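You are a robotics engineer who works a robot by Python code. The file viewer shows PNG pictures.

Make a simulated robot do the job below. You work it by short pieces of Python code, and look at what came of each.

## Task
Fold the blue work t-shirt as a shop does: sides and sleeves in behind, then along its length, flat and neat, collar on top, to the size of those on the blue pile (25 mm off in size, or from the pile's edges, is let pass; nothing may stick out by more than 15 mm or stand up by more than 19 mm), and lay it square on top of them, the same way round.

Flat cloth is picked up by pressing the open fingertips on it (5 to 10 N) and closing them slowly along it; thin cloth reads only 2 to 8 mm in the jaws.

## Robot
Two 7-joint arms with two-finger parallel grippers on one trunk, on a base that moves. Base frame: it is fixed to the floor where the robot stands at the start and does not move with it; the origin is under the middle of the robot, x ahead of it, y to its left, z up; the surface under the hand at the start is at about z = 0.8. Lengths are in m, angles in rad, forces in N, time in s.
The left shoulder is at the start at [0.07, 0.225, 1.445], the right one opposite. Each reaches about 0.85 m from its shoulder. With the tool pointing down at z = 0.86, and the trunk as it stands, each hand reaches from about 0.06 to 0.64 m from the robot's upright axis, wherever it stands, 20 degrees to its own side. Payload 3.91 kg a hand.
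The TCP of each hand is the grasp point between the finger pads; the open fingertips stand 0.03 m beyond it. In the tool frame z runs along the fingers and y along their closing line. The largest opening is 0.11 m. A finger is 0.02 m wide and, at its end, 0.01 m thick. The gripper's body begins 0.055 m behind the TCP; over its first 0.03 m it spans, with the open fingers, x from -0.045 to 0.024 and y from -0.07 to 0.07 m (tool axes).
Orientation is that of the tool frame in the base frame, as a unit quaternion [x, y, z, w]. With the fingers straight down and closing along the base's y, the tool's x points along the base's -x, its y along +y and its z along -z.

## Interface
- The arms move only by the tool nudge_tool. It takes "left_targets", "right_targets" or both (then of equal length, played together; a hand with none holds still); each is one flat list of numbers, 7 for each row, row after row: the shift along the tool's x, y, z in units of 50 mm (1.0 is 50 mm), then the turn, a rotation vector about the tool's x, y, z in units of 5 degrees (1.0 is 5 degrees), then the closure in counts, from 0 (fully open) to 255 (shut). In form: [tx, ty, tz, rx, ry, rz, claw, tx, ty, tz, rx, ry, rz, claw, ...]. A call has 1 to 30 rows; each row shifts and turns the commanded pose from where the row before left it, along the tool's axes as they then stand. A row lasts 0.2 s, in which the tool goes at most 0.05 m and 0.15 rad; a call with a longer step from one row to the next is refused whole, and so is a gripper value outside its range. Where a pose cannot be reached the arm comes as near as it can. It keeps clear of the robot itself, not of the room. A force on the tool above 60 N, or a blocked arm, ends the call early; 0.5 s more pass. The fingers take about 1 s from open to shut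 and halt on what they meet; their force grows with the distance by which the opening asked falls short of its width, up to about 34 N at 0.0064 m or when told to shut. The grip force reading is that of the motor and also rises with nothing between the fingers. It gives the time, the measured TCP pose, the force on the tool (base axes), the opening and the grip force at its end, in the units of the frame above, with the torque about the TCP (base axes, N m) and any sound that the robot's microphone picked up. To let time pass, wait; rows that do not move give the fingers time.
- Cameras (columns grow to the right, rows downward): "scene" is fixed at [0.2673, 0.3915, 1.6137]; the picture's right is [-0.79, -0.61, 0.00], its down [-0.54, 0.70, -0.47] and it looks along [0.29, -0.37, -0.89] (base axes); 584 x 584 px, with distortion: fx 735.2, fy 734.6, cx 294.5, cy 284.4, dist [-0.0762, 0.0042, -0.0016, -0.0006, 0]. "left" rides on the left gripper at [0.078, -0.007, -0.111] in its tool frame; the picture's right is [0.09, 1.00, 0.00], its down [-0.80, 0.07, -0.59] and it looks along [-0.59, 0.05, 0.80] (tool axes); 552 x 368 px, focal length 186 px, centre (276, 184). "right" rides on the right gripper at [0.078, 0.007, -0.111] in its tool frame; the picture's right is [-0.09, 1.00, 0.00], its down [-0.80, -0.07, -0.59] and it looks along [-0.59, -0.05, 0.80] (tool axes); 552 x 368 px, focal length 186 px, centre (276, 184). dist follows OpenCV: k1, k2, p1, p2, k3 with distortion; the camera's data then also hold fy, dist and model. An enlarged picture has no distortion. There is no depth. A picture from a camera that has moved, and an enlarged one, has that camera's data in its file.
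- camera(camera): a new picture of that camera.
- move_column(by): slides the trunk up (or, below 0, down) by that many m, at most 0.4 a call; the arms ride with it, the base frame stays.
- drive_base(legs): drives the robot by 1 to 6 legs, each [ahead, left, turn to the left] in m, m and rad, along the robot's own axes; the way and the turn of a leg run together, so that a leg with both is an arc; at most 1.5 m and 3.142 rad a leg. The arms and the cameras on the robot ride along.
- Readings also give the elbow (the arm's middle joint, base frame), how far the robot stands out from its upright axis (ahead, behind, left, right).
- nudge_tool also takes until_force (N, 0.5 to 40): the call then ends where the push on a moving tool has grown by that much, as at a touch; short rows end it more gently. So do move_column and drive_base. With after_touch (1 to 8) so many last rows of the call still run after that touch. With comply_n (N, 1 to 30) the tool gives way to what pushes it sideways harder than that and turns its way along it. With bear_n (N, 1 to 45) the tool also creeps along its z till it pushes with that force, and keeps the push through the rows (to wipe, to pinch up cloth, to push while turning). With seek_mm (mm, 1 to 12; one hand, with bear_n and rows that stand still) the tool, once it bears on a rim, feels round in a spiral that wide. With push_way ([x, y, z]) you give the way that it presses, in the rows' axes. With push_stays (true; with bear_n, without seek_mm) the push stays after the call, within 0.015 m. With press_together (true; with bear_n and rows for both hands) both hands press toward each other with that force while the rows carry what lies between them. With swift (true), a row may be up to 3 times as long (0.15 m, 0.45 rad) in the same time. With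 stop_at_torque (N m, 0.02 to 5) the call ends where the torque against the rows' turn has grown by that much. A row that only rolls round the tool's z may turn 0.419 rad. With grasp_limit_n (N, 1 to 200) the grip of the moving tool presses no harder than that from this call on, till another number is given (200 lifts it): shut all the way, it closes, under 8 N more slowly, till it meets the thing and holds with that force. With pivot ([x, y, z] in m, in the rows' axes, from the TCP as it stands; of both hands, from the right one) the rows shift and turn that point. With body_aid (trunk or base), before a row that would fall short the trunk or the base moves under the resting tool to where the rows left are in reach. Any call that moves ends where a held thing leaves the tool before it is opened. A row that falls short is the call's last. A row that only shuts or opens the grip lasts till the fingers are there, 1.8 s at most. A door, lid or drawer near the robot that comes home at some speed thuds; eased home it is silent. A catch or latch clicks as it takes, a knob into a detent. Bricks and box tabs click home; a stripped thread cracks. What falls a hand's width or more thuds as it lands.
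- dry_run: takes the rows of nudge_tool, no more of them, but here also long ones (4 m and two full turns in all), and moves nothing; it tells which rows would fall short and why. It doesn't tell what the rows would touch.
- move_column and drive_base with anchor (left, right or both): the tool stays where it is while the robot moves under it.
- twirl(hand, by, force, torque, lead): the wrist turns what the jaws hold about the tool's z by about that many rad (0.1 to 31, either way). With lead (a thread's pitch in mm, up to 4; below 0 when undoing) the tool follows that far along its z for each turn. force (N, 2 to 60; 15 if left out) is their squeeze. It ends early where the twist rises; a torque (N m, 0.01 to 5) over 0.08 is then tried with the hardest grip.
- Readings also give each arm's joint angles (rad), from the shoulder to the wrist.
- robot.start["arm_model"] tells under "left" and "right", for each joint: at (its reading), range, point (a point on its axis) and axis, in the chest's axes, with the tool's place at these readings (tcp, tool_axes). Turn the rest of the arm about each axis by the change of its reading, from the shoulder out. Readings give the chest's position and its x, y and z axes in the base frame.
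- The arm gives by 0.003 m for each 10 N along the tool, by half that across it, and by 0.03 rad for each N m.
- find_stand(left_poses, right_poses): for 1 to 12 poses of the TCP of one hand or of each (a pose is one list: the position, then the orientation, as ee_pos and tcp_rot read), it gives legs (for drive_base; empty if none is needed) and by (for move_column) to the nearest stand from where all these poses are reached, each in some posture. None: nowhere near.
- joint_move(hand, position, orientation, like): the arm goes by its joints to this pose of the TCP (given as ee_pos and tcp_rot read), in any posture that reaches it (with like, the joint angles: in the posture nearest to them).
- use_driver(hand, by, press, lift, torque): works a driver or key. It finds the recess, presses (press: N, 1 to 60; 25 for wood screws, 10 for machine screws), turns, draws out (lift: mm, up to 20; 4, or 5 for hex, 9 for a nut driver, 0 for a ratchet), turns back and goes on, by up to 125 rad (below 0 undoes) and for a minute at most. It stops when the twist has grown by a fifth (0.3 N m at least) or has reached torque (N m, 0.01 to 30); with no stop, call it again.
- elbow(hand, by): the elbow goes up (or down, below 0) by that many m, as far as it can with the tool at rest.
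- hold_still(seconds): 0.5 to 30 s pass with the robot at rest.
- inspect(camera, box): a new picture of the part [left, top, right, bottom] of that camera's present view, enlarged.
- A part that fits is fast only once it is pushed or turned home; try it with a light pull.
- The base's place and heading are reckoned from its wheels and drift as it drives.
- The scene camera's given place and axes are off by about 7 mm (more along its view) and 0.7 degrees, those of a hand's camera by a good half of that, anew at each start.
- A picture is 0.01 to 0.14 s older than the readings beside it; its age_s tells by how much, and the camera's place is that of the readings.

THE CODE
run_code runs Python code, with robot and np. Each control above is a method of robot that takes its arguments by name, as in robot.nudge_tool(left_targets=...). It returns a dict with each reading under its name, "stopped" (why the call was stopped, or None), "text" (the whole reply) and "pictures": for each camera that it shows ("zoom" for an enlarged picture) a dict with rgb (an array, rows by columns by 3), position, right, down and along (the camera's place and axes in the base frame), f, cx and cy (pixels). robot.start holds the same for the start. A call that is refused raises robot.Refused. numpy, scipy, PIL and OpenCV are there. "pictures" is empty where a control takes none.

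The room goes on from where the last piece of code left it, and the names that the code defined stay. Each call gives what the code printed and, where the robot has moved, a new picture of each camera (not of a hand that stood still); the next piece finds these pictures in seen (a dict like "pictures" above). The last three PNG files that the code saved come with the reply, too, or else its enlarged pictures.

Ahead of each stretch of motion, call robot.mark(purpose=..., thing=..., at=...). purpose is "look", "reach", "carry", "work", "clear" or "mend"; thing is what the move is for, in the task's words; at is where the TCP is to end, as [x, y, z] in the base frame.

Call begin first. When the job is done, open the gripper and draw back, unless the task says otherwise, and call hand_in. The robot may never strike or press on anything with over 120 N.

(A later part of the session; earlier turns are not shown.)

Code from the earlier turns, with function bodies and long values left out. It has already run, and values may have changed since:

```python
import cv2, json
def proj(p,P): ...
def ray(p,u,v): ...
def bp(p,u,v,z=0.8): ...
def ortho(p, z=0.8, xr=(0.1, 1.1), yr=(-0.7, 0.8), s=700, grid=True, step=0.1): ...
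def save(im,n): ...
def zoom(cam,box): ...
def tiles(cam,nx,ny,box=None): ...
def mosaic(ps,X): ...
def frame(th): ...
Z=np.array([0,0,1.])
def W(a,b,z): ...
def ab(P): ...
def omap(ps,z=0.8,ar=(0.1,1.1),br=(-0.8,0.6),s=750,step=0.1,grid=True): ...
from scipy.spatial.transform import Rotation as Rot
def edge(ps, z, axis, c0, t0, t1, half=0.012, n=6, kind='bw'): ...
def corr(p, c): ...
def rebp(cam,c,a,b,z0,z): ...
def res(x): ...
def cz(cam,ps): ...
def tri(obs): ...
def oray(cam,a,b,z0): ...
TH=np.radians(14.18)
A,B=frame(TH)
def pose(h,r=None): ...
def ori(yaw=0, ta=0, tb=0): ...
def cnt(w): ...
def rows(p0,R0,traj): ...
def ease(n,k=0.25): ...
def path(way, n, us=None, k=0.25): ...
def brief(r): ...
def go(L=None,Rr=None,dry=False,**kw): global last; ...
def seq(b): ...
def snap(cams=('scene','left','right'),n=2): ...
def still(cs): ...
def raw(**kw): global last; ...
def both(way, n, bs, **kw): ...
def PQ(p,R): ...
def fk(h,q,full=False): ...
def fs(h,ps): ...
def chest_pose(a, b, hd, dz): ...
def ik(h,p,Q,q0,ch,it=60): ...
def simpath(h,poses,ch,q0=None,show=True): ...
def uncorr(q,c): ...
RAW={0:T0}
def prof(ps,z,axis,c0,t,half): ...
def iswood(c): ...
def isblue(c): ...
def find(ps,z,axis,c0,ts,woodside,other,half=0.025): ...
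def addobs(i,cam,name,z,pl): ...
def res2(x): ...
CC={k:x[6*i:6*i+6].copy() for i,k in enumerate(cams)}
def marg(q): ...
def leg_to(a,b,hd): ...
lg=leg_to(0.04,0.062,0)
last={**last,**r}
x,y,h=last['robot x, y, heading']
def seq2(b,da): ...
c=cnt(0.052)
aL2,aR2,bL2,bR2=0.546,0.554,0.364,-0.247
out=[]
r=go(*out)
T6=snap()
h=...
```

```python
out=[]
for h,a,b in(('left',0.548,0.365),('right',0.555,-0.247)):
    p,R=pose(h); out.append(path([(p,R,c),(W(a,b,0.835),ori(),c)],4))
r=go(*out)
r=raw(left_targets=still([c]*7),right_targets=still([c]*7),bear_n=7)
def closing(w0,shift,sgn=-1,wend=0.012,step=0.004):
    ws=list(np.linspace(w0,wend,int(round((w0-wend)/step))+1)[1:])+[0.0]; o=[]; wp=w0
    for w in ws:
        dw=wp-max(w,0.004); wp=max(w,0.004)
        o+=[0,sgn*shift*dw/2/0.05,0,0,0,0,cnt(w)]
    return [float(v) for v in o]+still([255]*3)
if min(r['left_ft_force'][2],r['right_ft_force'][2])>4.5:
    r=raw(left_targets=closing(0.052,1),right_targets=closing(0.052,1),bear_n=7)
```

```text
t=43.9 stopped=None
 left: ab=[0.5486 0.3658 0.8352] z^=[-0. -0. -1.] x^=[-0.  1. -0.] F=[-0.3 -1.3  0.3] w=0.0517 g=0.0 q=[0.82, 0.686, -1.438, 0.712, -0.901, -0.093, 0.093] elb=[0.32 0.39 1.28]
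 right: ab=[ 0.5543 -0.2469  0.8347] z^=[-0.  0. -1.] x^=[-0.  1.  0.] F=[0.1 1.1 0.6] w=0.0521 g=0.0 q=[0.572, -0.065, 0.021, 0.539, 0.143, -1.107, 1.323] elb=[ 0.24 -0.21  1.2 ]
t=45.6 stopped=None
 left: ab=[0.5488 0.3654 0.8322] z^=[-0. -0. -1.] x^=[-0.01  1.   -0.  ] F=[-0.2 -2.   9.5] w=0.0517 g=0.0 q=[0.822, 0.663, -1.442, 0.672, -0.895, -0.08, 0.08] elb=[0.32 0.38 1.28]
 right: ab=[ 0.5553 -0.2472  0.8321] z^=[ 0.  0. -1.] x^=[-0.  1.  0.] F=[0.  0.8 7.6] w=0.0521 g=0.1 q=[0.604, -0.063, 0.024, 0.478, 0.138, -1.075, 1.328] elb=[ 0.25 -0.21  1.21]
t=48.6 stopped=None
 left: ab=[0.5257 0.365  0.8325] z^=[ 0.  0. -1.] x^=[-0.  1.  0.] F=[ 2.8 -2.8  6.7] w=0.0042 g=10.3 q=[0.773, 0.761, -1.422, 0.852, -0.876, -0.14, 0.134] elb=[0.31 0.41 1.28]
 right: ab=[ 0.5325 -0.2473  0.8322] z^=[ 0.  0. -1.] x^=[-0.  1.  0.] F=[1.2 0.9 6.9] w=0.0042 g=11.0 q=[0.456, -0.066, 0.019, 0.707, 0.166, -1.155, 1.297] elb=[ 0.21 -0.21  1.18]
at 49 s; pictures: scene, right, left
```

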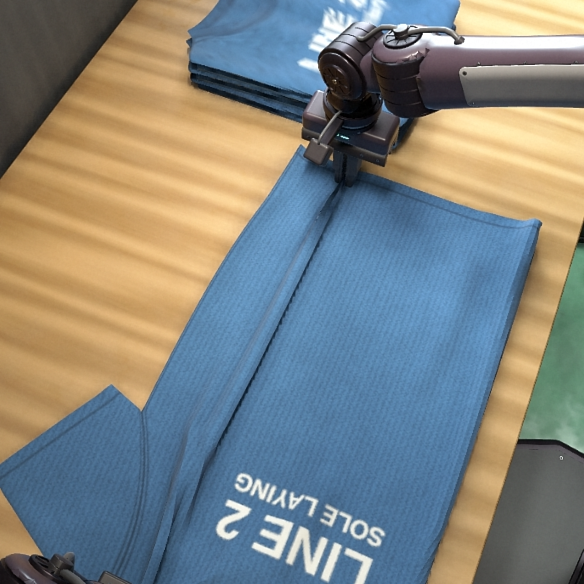

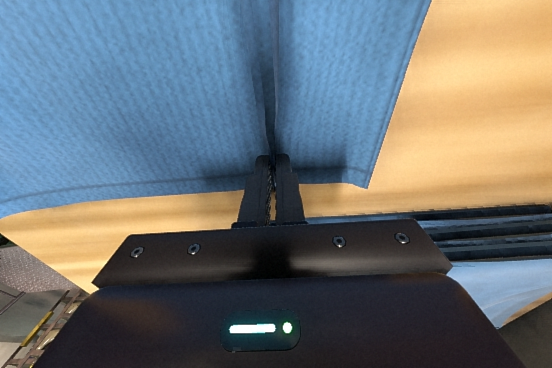

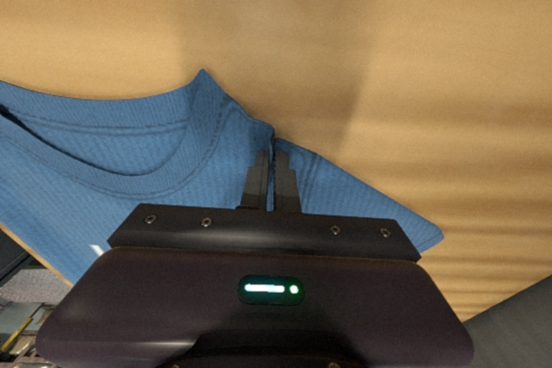

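```python
robot.mark(purpose='work',thing='blue work t-shirt: fold far side and sleeve in behind',at=W(0.548,0.365,0.845).tolist())
r=raw(left_targets=still([255]*2),right_targets=still([255]*2),grasp_limit_n=32)
def both2(way,n,offs,**kw):
    out=[]
    for h,(da,b) in zip(('left','right'),offs):
        p,R=pose(h)
        out.append(path([(p,R,way[0][3])]+[(W(a+da,b,z),Q,c) for a,z,Q,c in way],n,**kw))
    return out
offs=((-0.003,0.3675),(0.003,-0.250))
L,Rr=both2([(0.505,0.875,ori(),255),(0.41,0.97,ori(),255),(0.335,1.035,ori(),255),(0.285,1.072,ori(),255)],17,offs)
r=go(L,Rr,dry=True)
if 'short' not in r['text'] and min(last['left_grip_force'],last['right_grip_force'])>20: r=go(L,Rr)
```

```text
t=49.1 stopped=None
 left: ab=[0.5257 0.365  0.8325] z^=[ 0.  0. -1.] x^=[-0.  1.  0.] F=[ 2.6 -2.6  6.4] w=0.0042 g=10.6 q=[0.773, 0.761, -1.422, 0.852, -0.876, -0.138, 0.133] elb=[0.31 0.41 1.28]
 right: ab=[ 0.5325 -0.2472  0.8322] z^=[ 0.  0. -1.] x^=[-0.  1.  0.] F=[1.1 0.7 6.8] w=0.0042 g=11.2 q=[0.456, -0.066, 0.017, 0.707, 0.166, -1.155, 1.297] elb=[ 0.21 -0.21  1.18]
every row is in reach
at 49 s; pictures: scene
```

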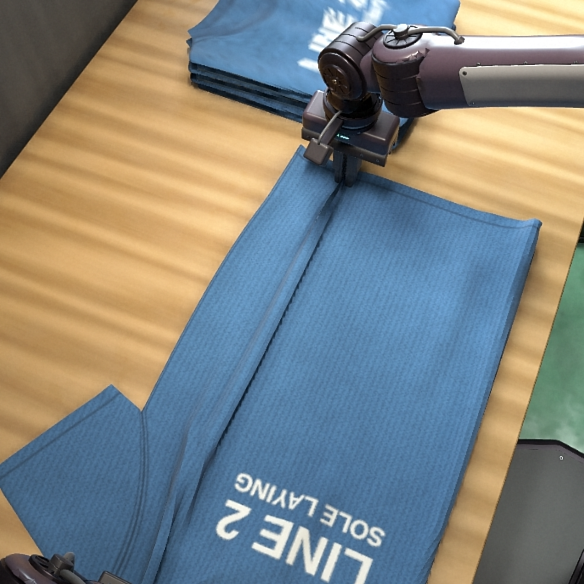

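```python
r=robot.hold_still(seconds=0.6); last={**last,**r}; brief(last)
```

```text
t=49.7 stopped=None
 left: ab=[0.5257 0.365  0.8325] z^=[ 0.  0. -1.] x^=[-0.  1.  0.] F=[ 2.7 -2.5  6.2] w=0.0042 g=10.2 q=[0.773, 0.761, -1.422, 0.852, -0.876, -0.138, 0.133] elb=[0.31 0.41 1.28]
 right: ab=[ 0.5325 -0.2472  0.8322] z^=[ 0.  0. -1.] x^=[-0.  1.  0.] F=[1.2 0.7 6.8] w=0.0042 g=10.9 q=[0.456, -0.066, 0.017, 0.707, 0.166, -1.155, 1.297] elb=[ 0.21 -0.21  1.18]
at 50 s; pictures: scene
```

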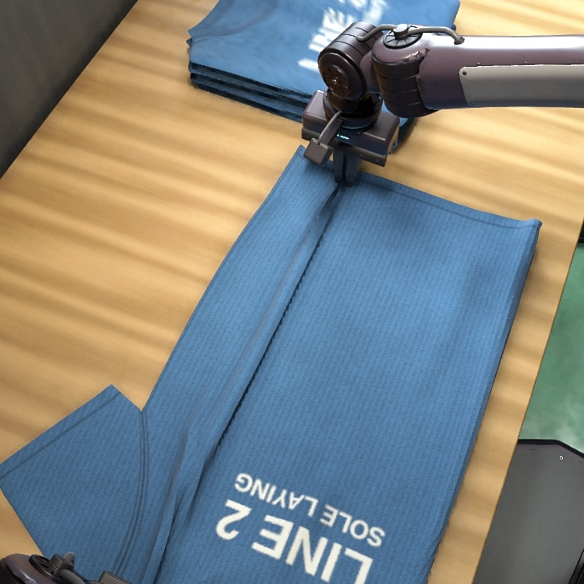

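```python
r=raw(left_targets=still([255]*3),grasp_limit_n=30)
if r['left_grip_force']>20: r=raw(right_targets=still([255]*3),grasp_limit_n=30)
print(r['text'])
```

```text
t=50.4 stopped=None
 left: ab=[0.5253 0.3652 0.8325] z^=[ 0. -0. -1.] x^=[-0.  1. -0.] F=[ 2.4 -1.8  5.5] w=0.0034 g=33.6 q=[0.77, 0.764, -1.421, 0.859, -0.873, -0.138, 0.134] elb=[0.31 0.41 1.28]
 right: ab=[ 0.5325 -0.2472  0.8322] z^=[ 0.  0. -1.] x^=[-0.  1.  0.] F=[1.1 0.8 6.4] w=0.0042 g=11.1 q=[0.457, -0.066, 0.017, 0.707, 0.166, -1.155, 1.297] elb=[ 0.21 -0.21  1.19]
t=51.1 stopped=None
 left: ab=[0.5254 0.3651 0.8325] z^=[ 0. -0. -1.] x^=[-0.  1. -0.] F=[ 1.8 -1.4  6.1] w=0.0034 g=33.7 q=[0.77, 0.764, -1.421, 0.859, -0.873, -0.138, 0.134] elb=[0.31 0.41 1.28]
 right: ab=[ 0.532  -0.2473  0.8322] z^=[ 0. -0. -1.] x^=[-0.  1. -0.] F=[1.2 0.6 5.8] w=0.0034 g=34.2 q=[0.449, -0.066, 0.017, 0.719, 0.166, -1.155, 1.295] elb=[ 0.21 -0.21  1.18]
time_s: 51.1
left_ee_pos: [0.4199, 0.4827, 0.8325]
left_tcp_rot: [0.613, 0.79, 0.0, 0.002]
left_ft_force: [2.1, -0.9, 6.1]
left_mean force: [2.44, -1.05, 5.84]
left_wrist_torque: [-0.04, 0.37, -0.08]
left_gripper_width: 0.0034
left_grip_force: 33.7
left_joint angles: [0.77, 0.764, -1.421, 0.859, -0.873, -0.138, 0.134]
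left_elbow: [0.196, 0.472, 1.282]
right_ee_pos: [0.5764, -0.1094, 0.8322]
right_tcp_rot: [0.614, 0.79, 0.001, 0.002]
right_ft_force: [1.0, 0.9, 5.8]
right_mean force: [0.95, 0.96, 5.99]
right_wrist_torque: [0.03, -0.12, -0.2]
right_gripper_width: 0.0034
right_grip_force: 34.2
right_joint angles: [0.449, -0.066, 0.017, 0.719, 0.166, -1.155, 1.295]
right_elbow: [0.252, -0.15, 1.184]
right joints allow a turn about the tool's z of: [2.793, -5.76]
trunk travel left (down, up): [-0.94, 0.0]
robot x, y, heading: [0.0111, 0.0329, 0.118]
stands out: [0.6, 0.26, 0.51, 0.28]
chest position: [0.0172, 0.032, 1.4447]
chest axes: [[0.9935, 0.1136, -0.0034], [-0.1136, 0.9935, -0.0011], [0.0033, 0.0014, 1.0]]
at 51 s; pictures: scene
```

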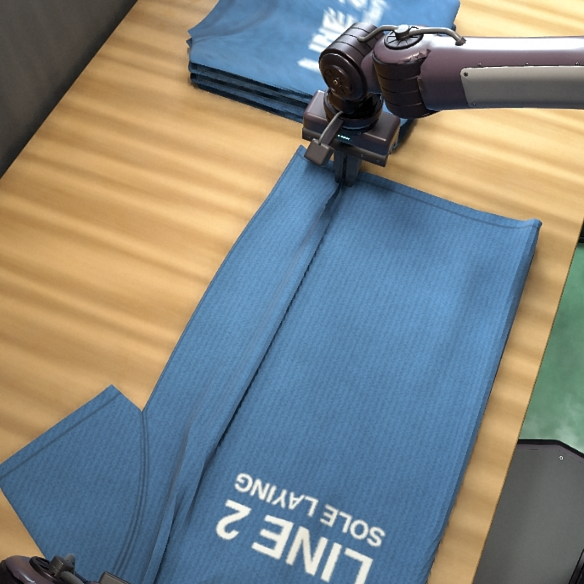

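```python
L,Rr=both2([(0.505,0.875,ori(),255),(0.41,0.97,ori(),255),(0.335,1.035,ori(),255),(0.285,1.072,ori(),255)],17,offs)
r=go(L,Rr)
```

```text
t=55.5 stopped=None
 left: ab=[0.2814 0.3671 1.0713] z^=[-0.01  0.01 -1.  ] x^=[-0.    1.    0.01] F=[ 0.4 -2.  -1.2] w=0.0034 g=34.4 q=[0.703, 1.861, -1.372, 2.393, -0.955, -0.29, 0.602] elb=[0.12 0.54 1.5 ]
 right: ab=[ 0.2883 -0.251   1.0697] z^=[-0.    0.01 -1.  ] x^=[-0.    1.    0.01] F=[ 0.2  1.8 -0.3] w=0.0034 g=34.0 q=[-0.454, 0.119, -0.045, 2.34, 0.29, -1.897, 1.251] elb=[-0.06 -0.23  1.17]
at 56 s; pictures: scene, right, left
```

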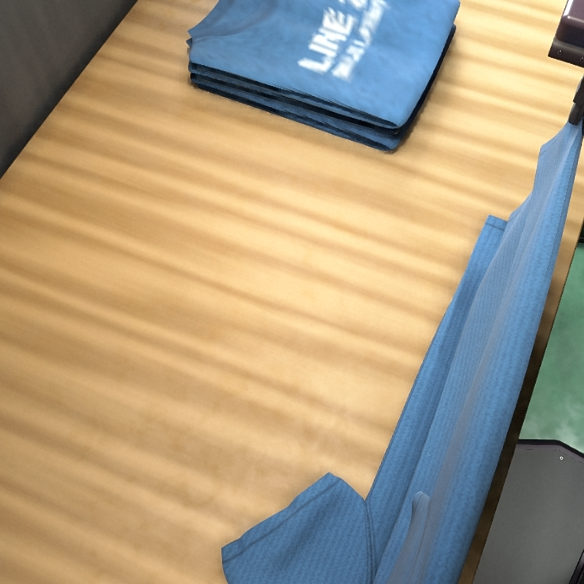

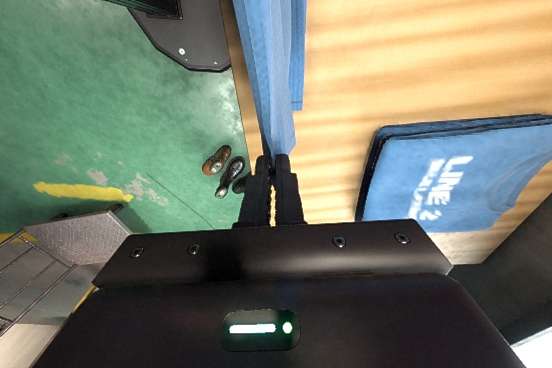

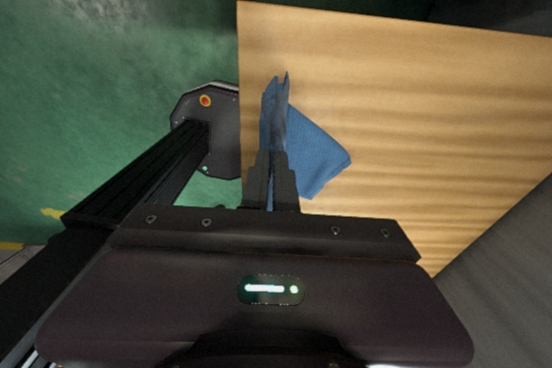

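```python
T7=snap(n=3); PR7=cz('right',[zoom('right',[340,100,552,250])])
za=zoom('left',[230,60,370,220]); zb=zoom('scene',[330,440,474,584])
save(np.hstack([cv2.resize(za['rgb'],(876,584)),zb['rgb']]),'a.png')
save(omap(PR7,z=0.847,ar=(0.42,0.90),br=(-0.68,-0.26),s=1500,step=0.05),'b.png')
save(omap(T7['right'],z=0.02,ar=(-0.8,0.5),br=(-1.5,0.2),s=550,step=0.1),'c.png')
```

```text
at 56 s; pictures: a.png, b.png, c.png
```

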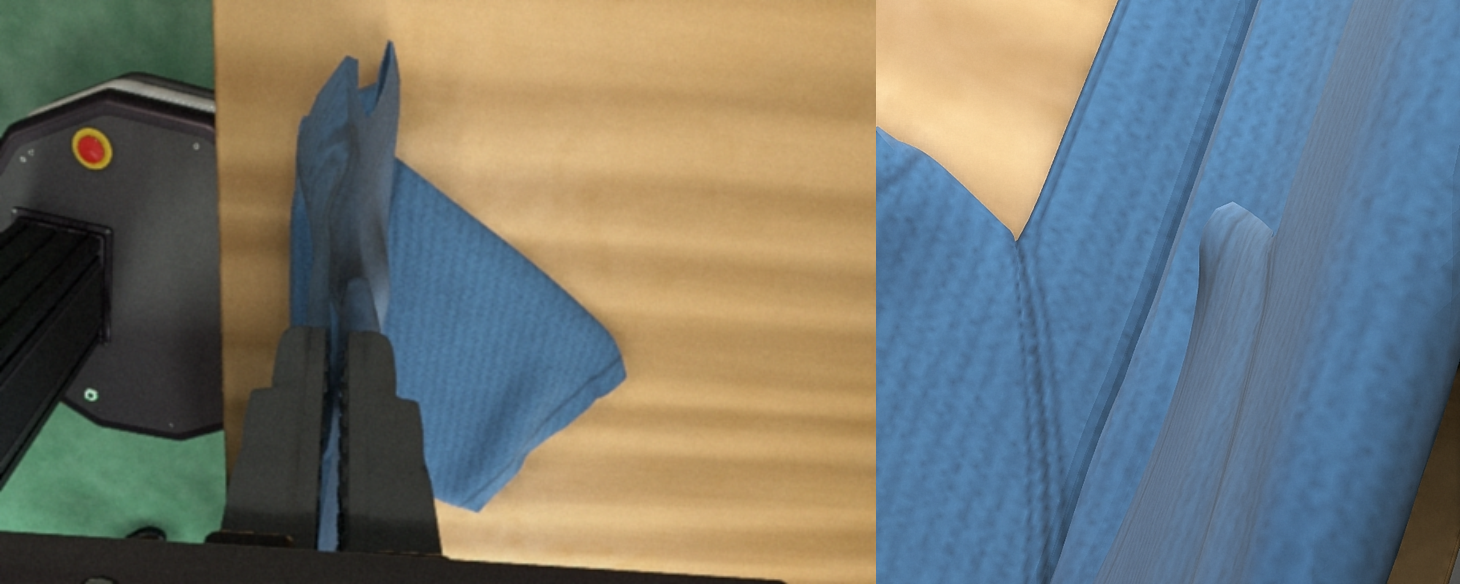

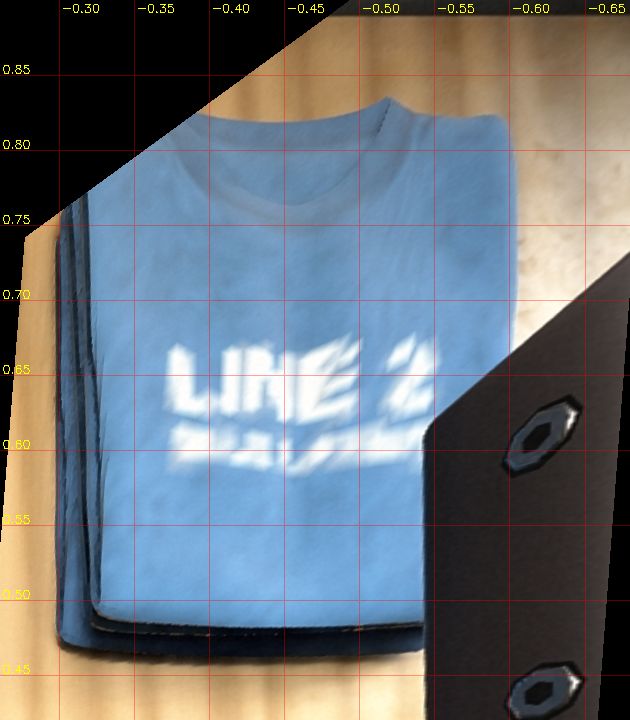

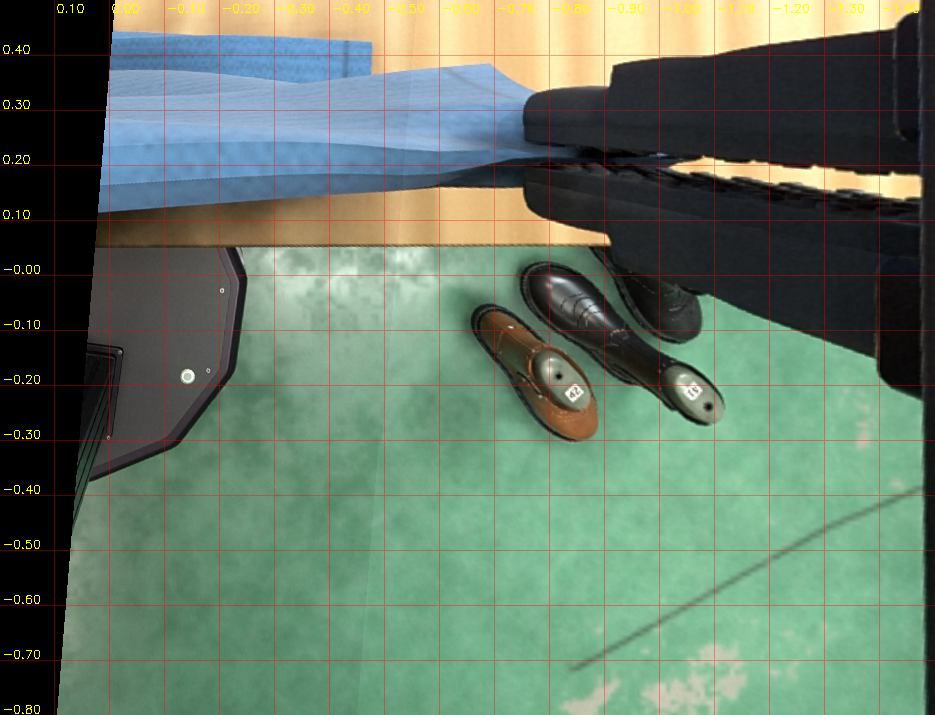

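```python
save(np.hstack([omap(T7['left'],z=.803,ar=(0.2,0.6),br=(0.1,0.48),s=1300,step=0.05),omap(T7['scene'],z=.803,ar=(0.2,0.6),br=(-0.32,0.35),s=1300,step=0.05)]),'a.png')
print(edge(T7['scene'],0.803,0,0.35,-0.25,0.1,half=0.02,n=6).round(4).tolist())
way=[(0.315,1.05,ori(),255),(0.42,0.96,ori(ta=-3),255),(0.50,0.885,ori(ta=-6),255),(0.535,0.848,ori(ta=-8),255)]
L,Rr=both2(way,20,offs); r=go(L,Rr,dry=True)
```

```text
[[0.3384, -0.25], [0.34, -0.18], [0.3452, -0.11], [0.3492, -0.04], [0.3506, 0.03], [0.3514, 0.1]]
every row is in reach
at 56 s; pictures: scene, a.png
```

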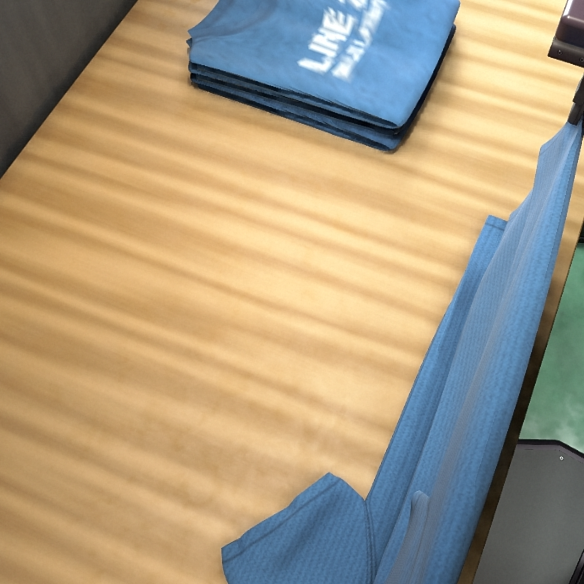

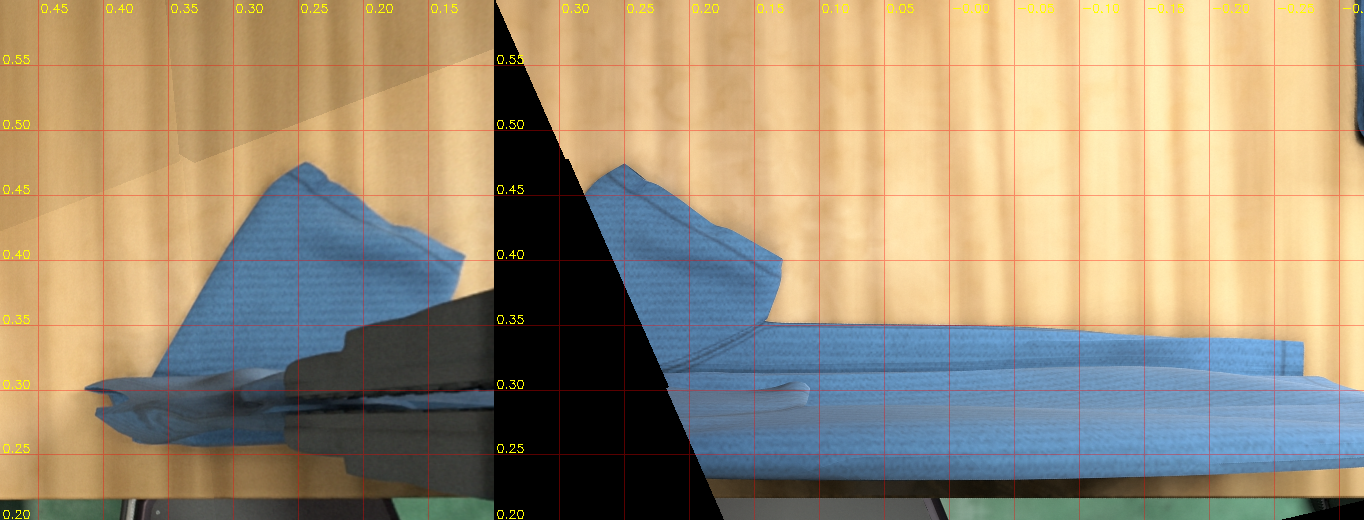

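```python
offs=((0.001,0.367),(-0.001,-0.2495))
for tl in(-25,-20,-15,-10):
    way=[(0.315,1.048,ori(),255),(0.415,0.958,ori(ta=tl*0.3),255),(0.492,0.885,ori(ta=tl*0.7),255),(0.528,0.846,ori(ta=tl),255)]
    L,Rr=both2(way,21,offs); r=go(L,Rr,dry=True)
    if 'short' not in r['text']: break
print(tl)
if 'short' not in r['text']: r=go(L,Rr)
```

```text
right hand would fall short: row 19, 20, 21 (row 19: the arm is stretched; short by 0.011 m and 0.017 rad; the last pose is in reach with the trunk moved by -0.2 m; with body_aid the robot looks for a place from which the rows are in reach)
right hand would fall short: row 20, 21 (row 20: the arm is stretched; short by 0.01 m and 0.017 rad; the last pose is in reach with the trunk moved by -0.15 m; with body_aid the robot looks for a place from which the rows are in reach)
every row is in reach
-15
t=61.1 stopped=None
 left: ab=[0.5325 0.3662 0.8448] z^=[-0.25 -0.   -0.97] x^=[ 0.  1. -0.] F=[-0.1 -0.6  0.7] w=0.0034 g=34.1 q=[0.972, 0.356, -2.142, 0.244, -1.0, 0.569, 0.276] elb=[0.36 0.3  1.27]
 right: ab=[ 0.5287 -0.2513  0.8453] z^=[-0.26 -0.   -0.97] x^=[-0.  1. -0.] F=[0.4 0.8 1.1] w=0.0034 g=34.0 q=[0.833, -0.033, -0.058, 0.115, 0.002, -1.201, 1.496] elb=[ 0.29 -0.23  1.26]
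at 61 s; pictures: scene, right, left
```

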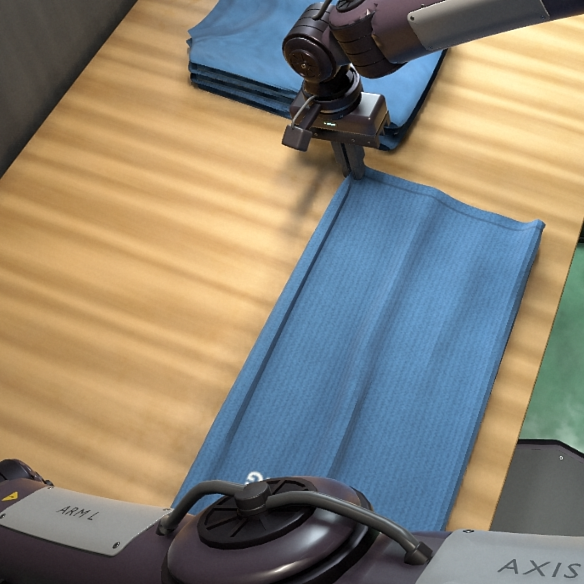

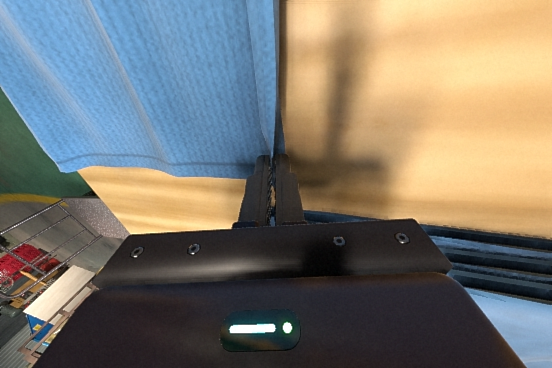

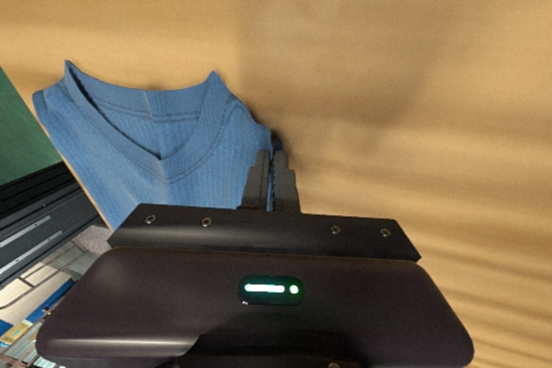

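```python
T8=snap(n=3)
save(np.hstack([omap(T8['left'],z=.81,ar=(0.2,0.62),br=(0.2,0.48),s=1300,step=0.05),omap(T8['scene'],z=.81,ar=(0.2,0.62),br=(-0.32,0.25),s=1300,step=0.05),omap(T8['right'],z=.81,ar=(0.2,0.62),br=(-0.32,-0.1),s=1300,step=0.05)]),'a.png')
save(np.hstack([zoom('left',[20,40,300,230])['rgb'],zoom('right',[30,60,310,240])['rgb']]),'b.png')
```

```text
at 61 s; pictures: a.png, b.png
```

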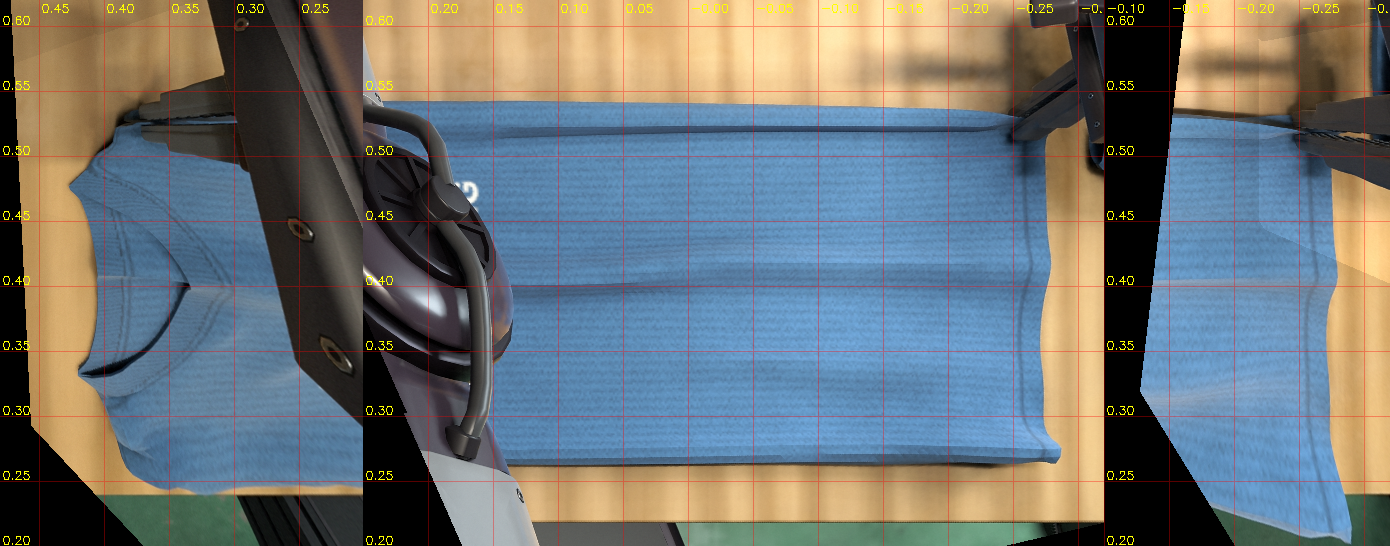

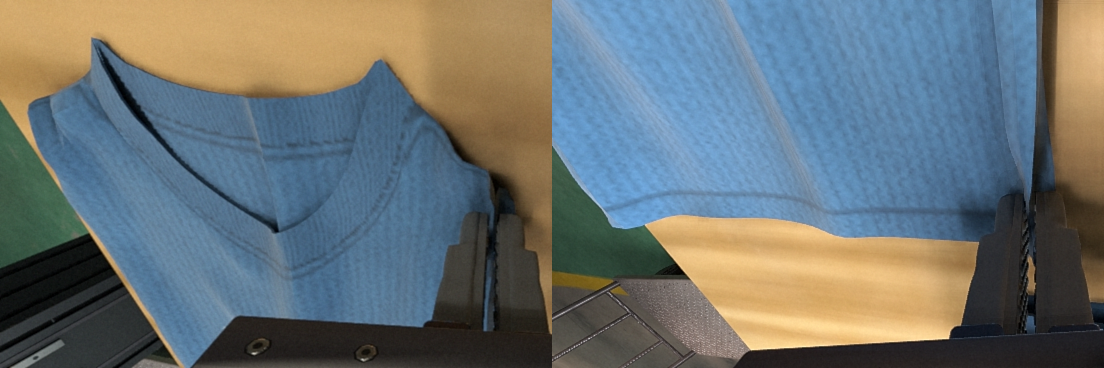

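```python
r=robot.move_column(by=-0.13,anchor='both'); last={**last,**r}; brief(last); print(last['chest position'], r['text'][-60:])
for tl in(-30,-25,-20,-15):
    L,Rr=both2([(0.545,0.846,ori(ta=tl),255)],5,((0.0,0.367),(0.0,-0.250))); r=go(L,Rr,dry=True)
    if 'short' not in r['text']: break
print(tl)
```

```text
t=62.2 stopped=None
 left: ab=[0.5328 0.3663 0.8439] z^=[-0.26 -0.   -0.97] x^=[ 0.  1. -0.] F=[ 0.3 -0.7  1.4] w=0.0034 g=34.5 q=[0.972, 0.346, -2.201, 0.234, -0.977, 0.628, 0.309] elb=[0.36 0.29 1.27]
 right: ab=[ 0.5288 -0.2508  0.8449] z^=[-0.26 -0.   -0.97] x^=[-0.  1. -0.] F=[0.2 1.1 0.1] w=0.0034 g=33.9 q=[0.881, -0.037, -0.058, 0.026, -0.003, -1.162, 1.501] elb=[ 0.3  -0.23  1.27]
[0.0192, 0.032, 1.4439] -0.0049], [-0.1135, 0.9935, -0.0009], [0.0048, 0.0015, 1.0]]
left hand would fall short: row 3, 4 (row 3: joint 3 at its end (1 is at the shoulder); short by 0.003 m and 0.07 rad; the last pose is in reach with the trunk moved by -0.15 m; with body_aid the robot looks for a place from which the rows are in reach)
right hand would fall short: row 2, 3, 4 (row 2: joint 4 at its end (1 is at the shoulder); short by 0.004 m and 0.07 rad; the last pose is in reach with the trunk moved by -0.15 m; with body_aid the robot looks for a place from which the rows are in reach)
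left hand would fall short: row 3, 4 (row 3: joint 3 at its end (1 is at the shoulder); short by 0.004 m and 0.035 rad; the last pose is in reach with the trunk moved by -0.1 m; with body_aid the robot looks for a place from which the rows are in reach)
right hand would fall short: row 2, 3, 4 (row 2: the arm is stretched; short by 0.005 m and 0.035 rad; the last pose is in reach with the trunk moved by -0.2 m; with body_aid the robot looks for a place from which the rows are in reach)
left hand would fall short: row 4 (row 4: joint 3 at its end (1 is at the shoulder); short by 0.005 m and 0.017 rad; another posture of the arm reaches the last pose; with body_aid the robot looks for a place from which the rows are in reach)
right hand would fall short: row 2, 3, 4 (row 2: joint 4 at its end (1 is at the shoulder); short by 0.004 m and 0.017 rad; the last pose is in reach with the trunk moved by -0.15 m; with body_aid the robot looks for a place from which the rows are in reach)
right hand would fall short: row 2, 3, 4 (row 2: the arm is stretched; short by 0.004 m and 0.0 rad; the last pose is in reach with the trunk moved by -0.15 m; with body_aid the robot looks for a place from which the rows are in reach)
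-15
at 62 s; pictures: scene
```

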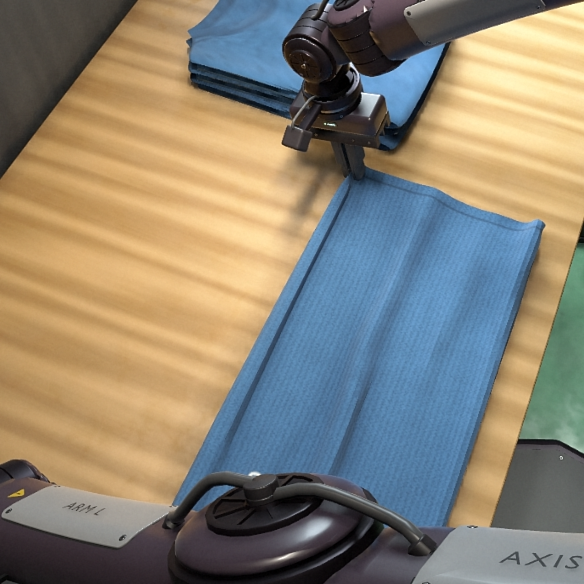

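```python
for tl in(-9,-6,-3,0):
    L,Rr=both2([(0.544,0.846,ori(ta=tl),255)],5,((0.002,0.367),(-0.001,-0.250))); r=go(L,Rr,dry=True)
    if 'short' not in r['text']: break
print(tl)
if 'short' not in r['text']: r=go(L,Rr)
```

```text
every row is in reach
-9
t=64.2 stopped=None
 left: ab=[0.5427 0.3665 0.848 ] z^=[-0.16  0.   -0.99] x^=[0. 1. 0.] F=[ 0.8 -1.4 -0.5] w=0.0034 g=34.4 q=[1.028, 0.552, -1.965, 0.574, -0.939, 0.298, 0.314] elb=[0.36 0.35 1.3 ]
 right: ab=[ 0.5411 -0.2501  0.8473] z^=[-0.16  0.   -0.99] x^=[ 0.  1. -0.] F=[0.1 1.4 0.6] w=0.0034 g=34.0 q=[0.667, 0.016, -0.112, 0.431, -0.223, -1.243, 1.719] elb=[ 0.26 -0.24  1.22]
at 64 s; pictures: scene, right, left
```

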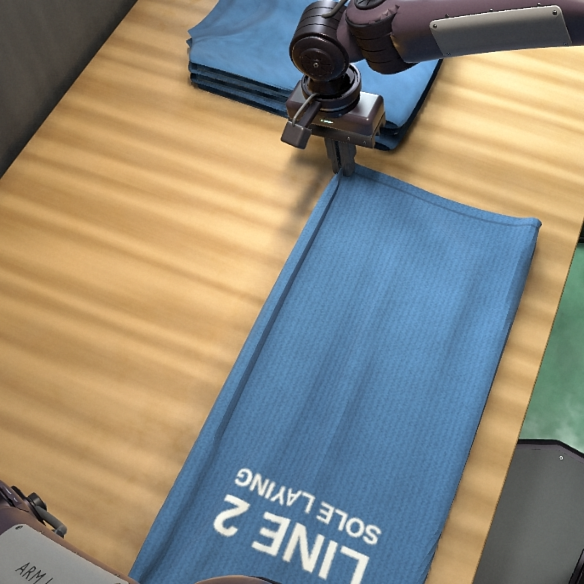

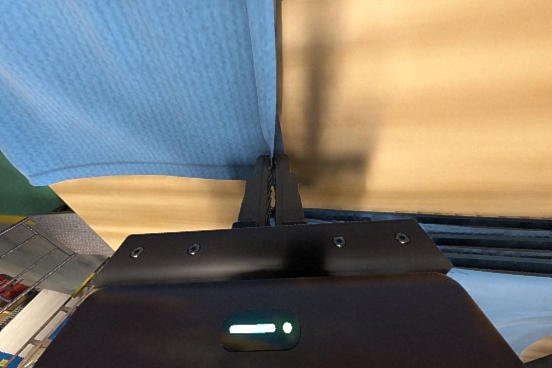

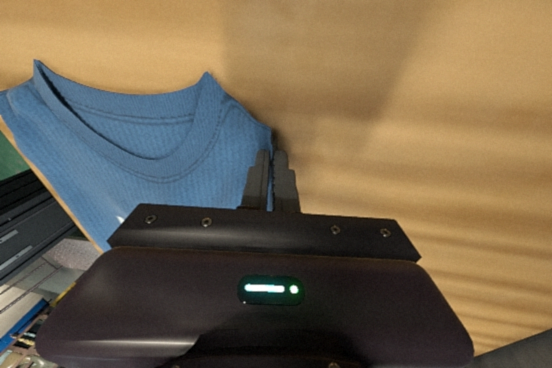

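```python
robot.mark(purpose='clear',thing='blue work t-shirt, far fold',at=W(0.54,0.33,0.94).tolist())
out=[]
for h,b,b2 in(('left',0.3665,0.33),('right',-0.25,-0.21)):
    p,R=pose(h); a=ab(p)[0]
    tr=[(p,R,cnt(0.012)),(W(a+0.003,b,0.849),ori(ta=-8),cnt(0.02)),(W(a+0.008,b,0.852),ori(ta=-6),cnt(0.028)),(W(a+0.014,b,0.858),ori(ta=-4),cnt(0.036)),(W(a+0.018,b,0.868),ori(ta=-3),cnt(0.042))]
    tr+=path([tr[-1],(W(a+0.016,b,0.90),ori(ta=-1),cnt(0.055)),(W(0.535,b2,0.94),ori(),cnt(0.07))],6,k=0.15)
    out.append(tr)
r=go(*out,dry=True)
if 'short' not in r['text']: r=go(*out,grasp_limit_n=200)
```

```text
every row is in reach
t=72.4 stopped=None
 left: ab=[0.5347 0.3304 0.94  ] z^=[ 0.01 -0.   -1.  ] x^=[-0.01  1.   -0.  ] F=[ 0.1 -1.6  0.2] w=0.0703 g=0.0 q=[1.185, 0.948, -1.812, 1.326, -0.972, -0.093, 0.52] elb=[0.32 0.45 1.37]
 right: ab=[ 0.5318 -0.2093  0.9412] z^=[ 0. -0. -1.] x^=[ 0.  1. -0.] F=[0.3 1.2 0.5] w=0.0695 g=0.2 q=[0.314, -0.016, -0.091, 1.227, -0.286, -1.532, 1.817] elb=[ 0.17 -0.22  1.16]
at 72 s; pictures: scene, right, left
```

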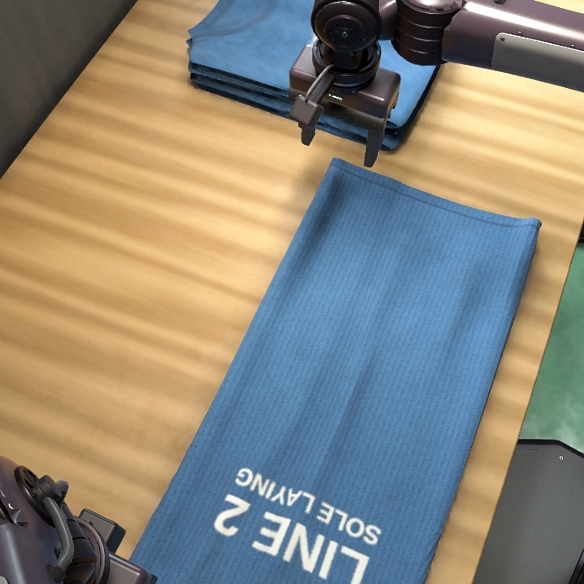

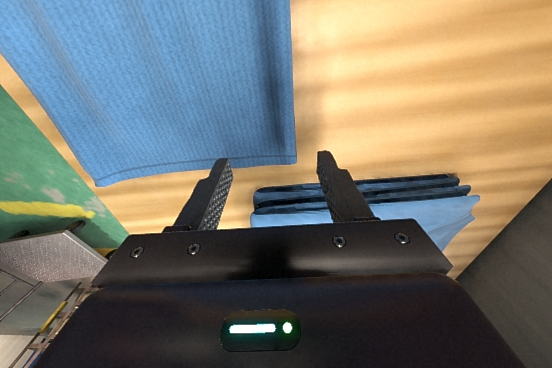

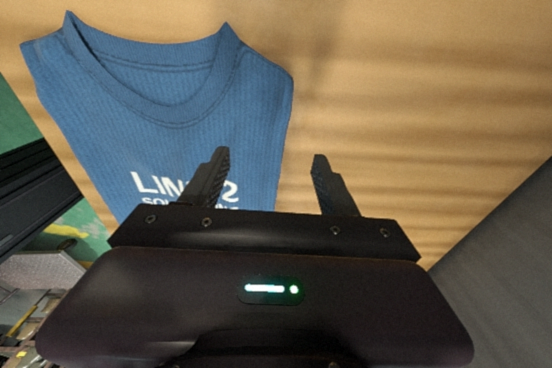

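```python
T9=snap(n=3)
save(np.hstack([omap(T9['left'],z=.812,ar=(0.2,0.62),br=(0.15,0.48),s=1300,step=0.05),omap(T9['scene'],z=.812,ar=(0.2,0.62),br=(-0.32,0.33),s=1300,step=0.05)]),'a.png')
save(np.hstack([zoom('left',[10,0,310,200])['rgb'],zoom('right',[30,40,330,220])['rgb']]),'b.png')
save(omap(T9['right'],z=.812,ar=(0.2,0.62),br=(-0.32,-0.05),s=1300,step=0.05),'c.png')
```

```text
at 72 s; pictures: a.png, b.png, c.png
```

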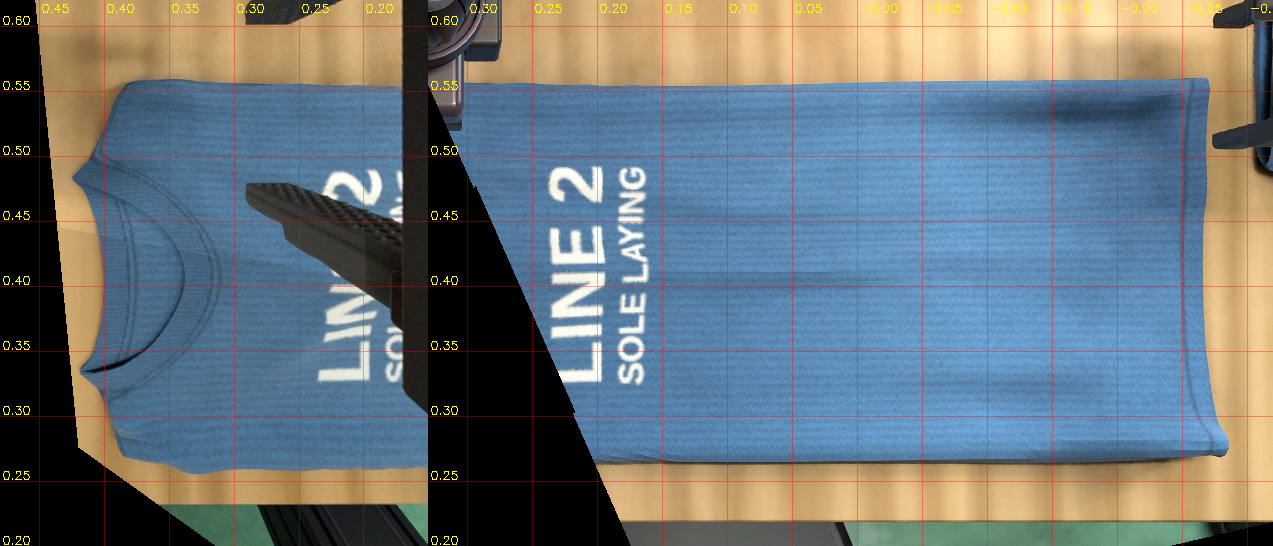

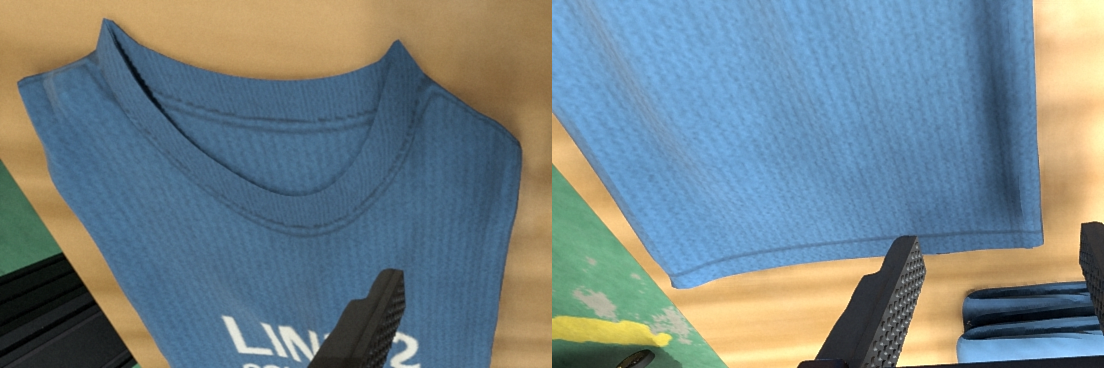

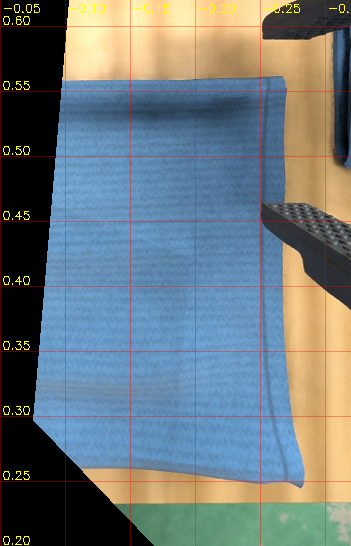

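```python
RAW[7]={'right':[uncorr(p,CC['right']) for p in T7['right']]}
V={'s0':cz('scene',RAW[3]['scene']),'l0':cz('left',RAW[0]['left']),'r0':cz('right',RAW[0]['right']),'r3':cz('right',RAW[3]['right']),'r2':cz('right',RAW[2]['right']),'r7':T7['right']}
V['s0']=T7['scene']
ims=[omap(V[k],z=0.847,ar=(0.44,0.88),br=(-0.64,-0.28),s=1250,step=0.05) for k in V]
save(np.vstack([np.hstack(ims[:3]),np.hstack(ims[3:])]),'a.png')
def ori2(yaw,tilt):
    # yaw about up from the table frame; fingers lean by tilt toward the tool's +y (the collar side)
    Ry=Rot.from_rotvec(Z*np.radians(yaw)); return Ry*ori(ta=tilt)
def pair(a,b,z,yaw,tilt,half=0.1155):
    d=Rot.from_rotvec(Z*np.radians(yaw)).apply(B)*half; c0=W(a,b,z); Q=ori2(yaw,tilt)
    return (c0+d,Q),(c0-d,Q)
for st in((0.06,-0.14,30,0),(0.06,-0.18,40,0),(0.08,-0.2,45,0)):
    print(st)
    seqp=[pair(0.41,0.055,0.90,90,0),pair(0.41,0.055,0.832,90,0),pair(0.41,0.055,1.05,90,12),pair(0.41,0.055,1.24,90,35)]
    for i,h in enumerate(('left','right')): simpath(h,[s[i] for s in seqp],chest_pose(*st))
```

```text
(0.06, -0.14, 30, 0)
   left [0.29 0.06 0.9 ] q [ 0.82  0.43 -1.68  1.63 -1.14 -0.7   2.13] err 0.000 elbow [0.13 0.29 1.25]
   left [0.29 0.06 0.83] q [ 0.75  0.36 -1.76  1.4  -0.91 -0.66  1.94] err 0.000 elbow [0.13 0.26 1.23]
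   left [0.29 0.06 1.05] q [ 1.45  0.17 -1.97  2.   -1.45 -0.33  2.93] err 0.000 elbow [0.25 0.27 1.4 ]
   left [0.29 0.06 1.24] q [ 2.27 -0.21 -1.86  2.16 -1.45  0.45  2.98] err 0.070 elbow [0.24 0.13 1.63]
   right [0.53 0.05 0.9 ] q [ 0.35 -0.02 -0.37  1.07 -0.59 -1.38  1.45] err 0.000 elbow [ 0.33 -0.23  1.17]
   right [0.53 0.05 0.83] q [ 0.45 -0.03 -0.5   0.75 -0.45 -1.13  1.39] err 0.000 elbow [ 0.35 -0.21  1.18]
   right [0.53 0.05 1.05] q [ 0.21 -0.31  0.07  1.59 -0.89 -1.75  1.37] err 0.000 elbow [ 0.26 -0.18  1.17]
   right [0.53 0.05 1.24] q [ 0.26 -0.38 -0.09  2.03  0.34 -1.98  0.37] err 0.000 elbow [ 0.26 -0.15  1.18]
(0.06, -0.18, 40, 0)
   left [0.29 0.06 0.9 ] q [ 0.87  0.33 -1.68  1.51 -1.15 -0.63  1.95] err 0.000 elbow [0.09 0.24 1.26]
   left [0.29 0.06 0.83] q [ 0.79  0.26 -1.76  1.27 -0.93 -0.59  1.76] err 0.000 elbow [0.09 0.22 1.24]
   left [0.29 0.06 1.05] q [ 1.43  0.14 -1.93  1.89 -1.45 -0.35  2.67] err 0.000 elbow [0.18 0.25 1.4 ]
   left [0.29 0.06 1.24] q [ 2.29 -0.23 -1.9   2.09 -1.45  0.35  2.98] err 0.005 elbow [0.2  0.11 1.63]
   right [0.53 0.05 0.9 ] q [ 0.31  0.03 -0.24  1.13 -0.57 -1.4   1.48] err 0.000 elbow [ 0.35 -0.24  1.16]
   right [0.53 0.05 0.83] q [ 0.4   0.04 -0.37  0.82 -0.44 -1.15  1.44] err 0.000 elbow [ 0.37 -0.22  1.18]
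   right [0.53 0.05 1.05] q [ 0.2  -0.28  0.18  1.64 -0.85 -1.74  1.39] err 0.000 elbow [ 0.27 -0.2   1.17]
   right [0.53 0.05 1.24] q [ 0.26 -0.38  0.05  2.09  0.22 -1.96  0.49] err 0.000 elbow [ 0.26 -0.16  1.18]
(0.08, -0.2, 45, 0)
   left [0.29 0.06 0.9 ] q [ 0.88  0.33 -1.69  1.5  -1.14 -0.62  1.87] err 0.000 elbow [0.07 0.22 1.26]
   left [0.29 0.06 0.83] q [ 0.8   0.25 -1.77  1.27 -0.93 -0.58  1.69] err 0.000 elbow [0.08 0.2  1.24]
   left [0.29 0.06 1.05] q [ 1.42  0.15 -1.92  1.9  -1.45 -0.37  2.58] err 0.000 elbow [0.16 0.24 1.4 ]
   left [0.29 0.06 1.24] q [ 2.28 -0.22 -1.88  2.12 -1.45  0.3   2.94] err 0.000 elbow [0.19 0.11 1.63]
   right [0.53 0.05 0.9 ] q [ 0.24  0.04 -0.2   1.2  -0.55 -1.42  1.52] err 0.000 elbow [ 0.36 -0.25  1.16]
   right [0.53 0.05 0.83] q [ 0.33  0.06 -0.33  0.91 -0.44 -1.18  1.49] err 0.000 elbow [ 0.38 -0.23  1.17]
   right [0.53 0.05 1.05] q [ 0.14 -0.27  0.18  1.71 -0.8  -1.74  1.41] err 0.000 elbow [ 0.28 -0.21  1.16]
   right [0.53 0.05 1.24] q [ 0.21 -0.38  0.06  2.16  0.16 -1.94  0.58] err 0.000 elbow [ 0.27 -0.17  1.18]
at 72 s; pictures: a.png
```

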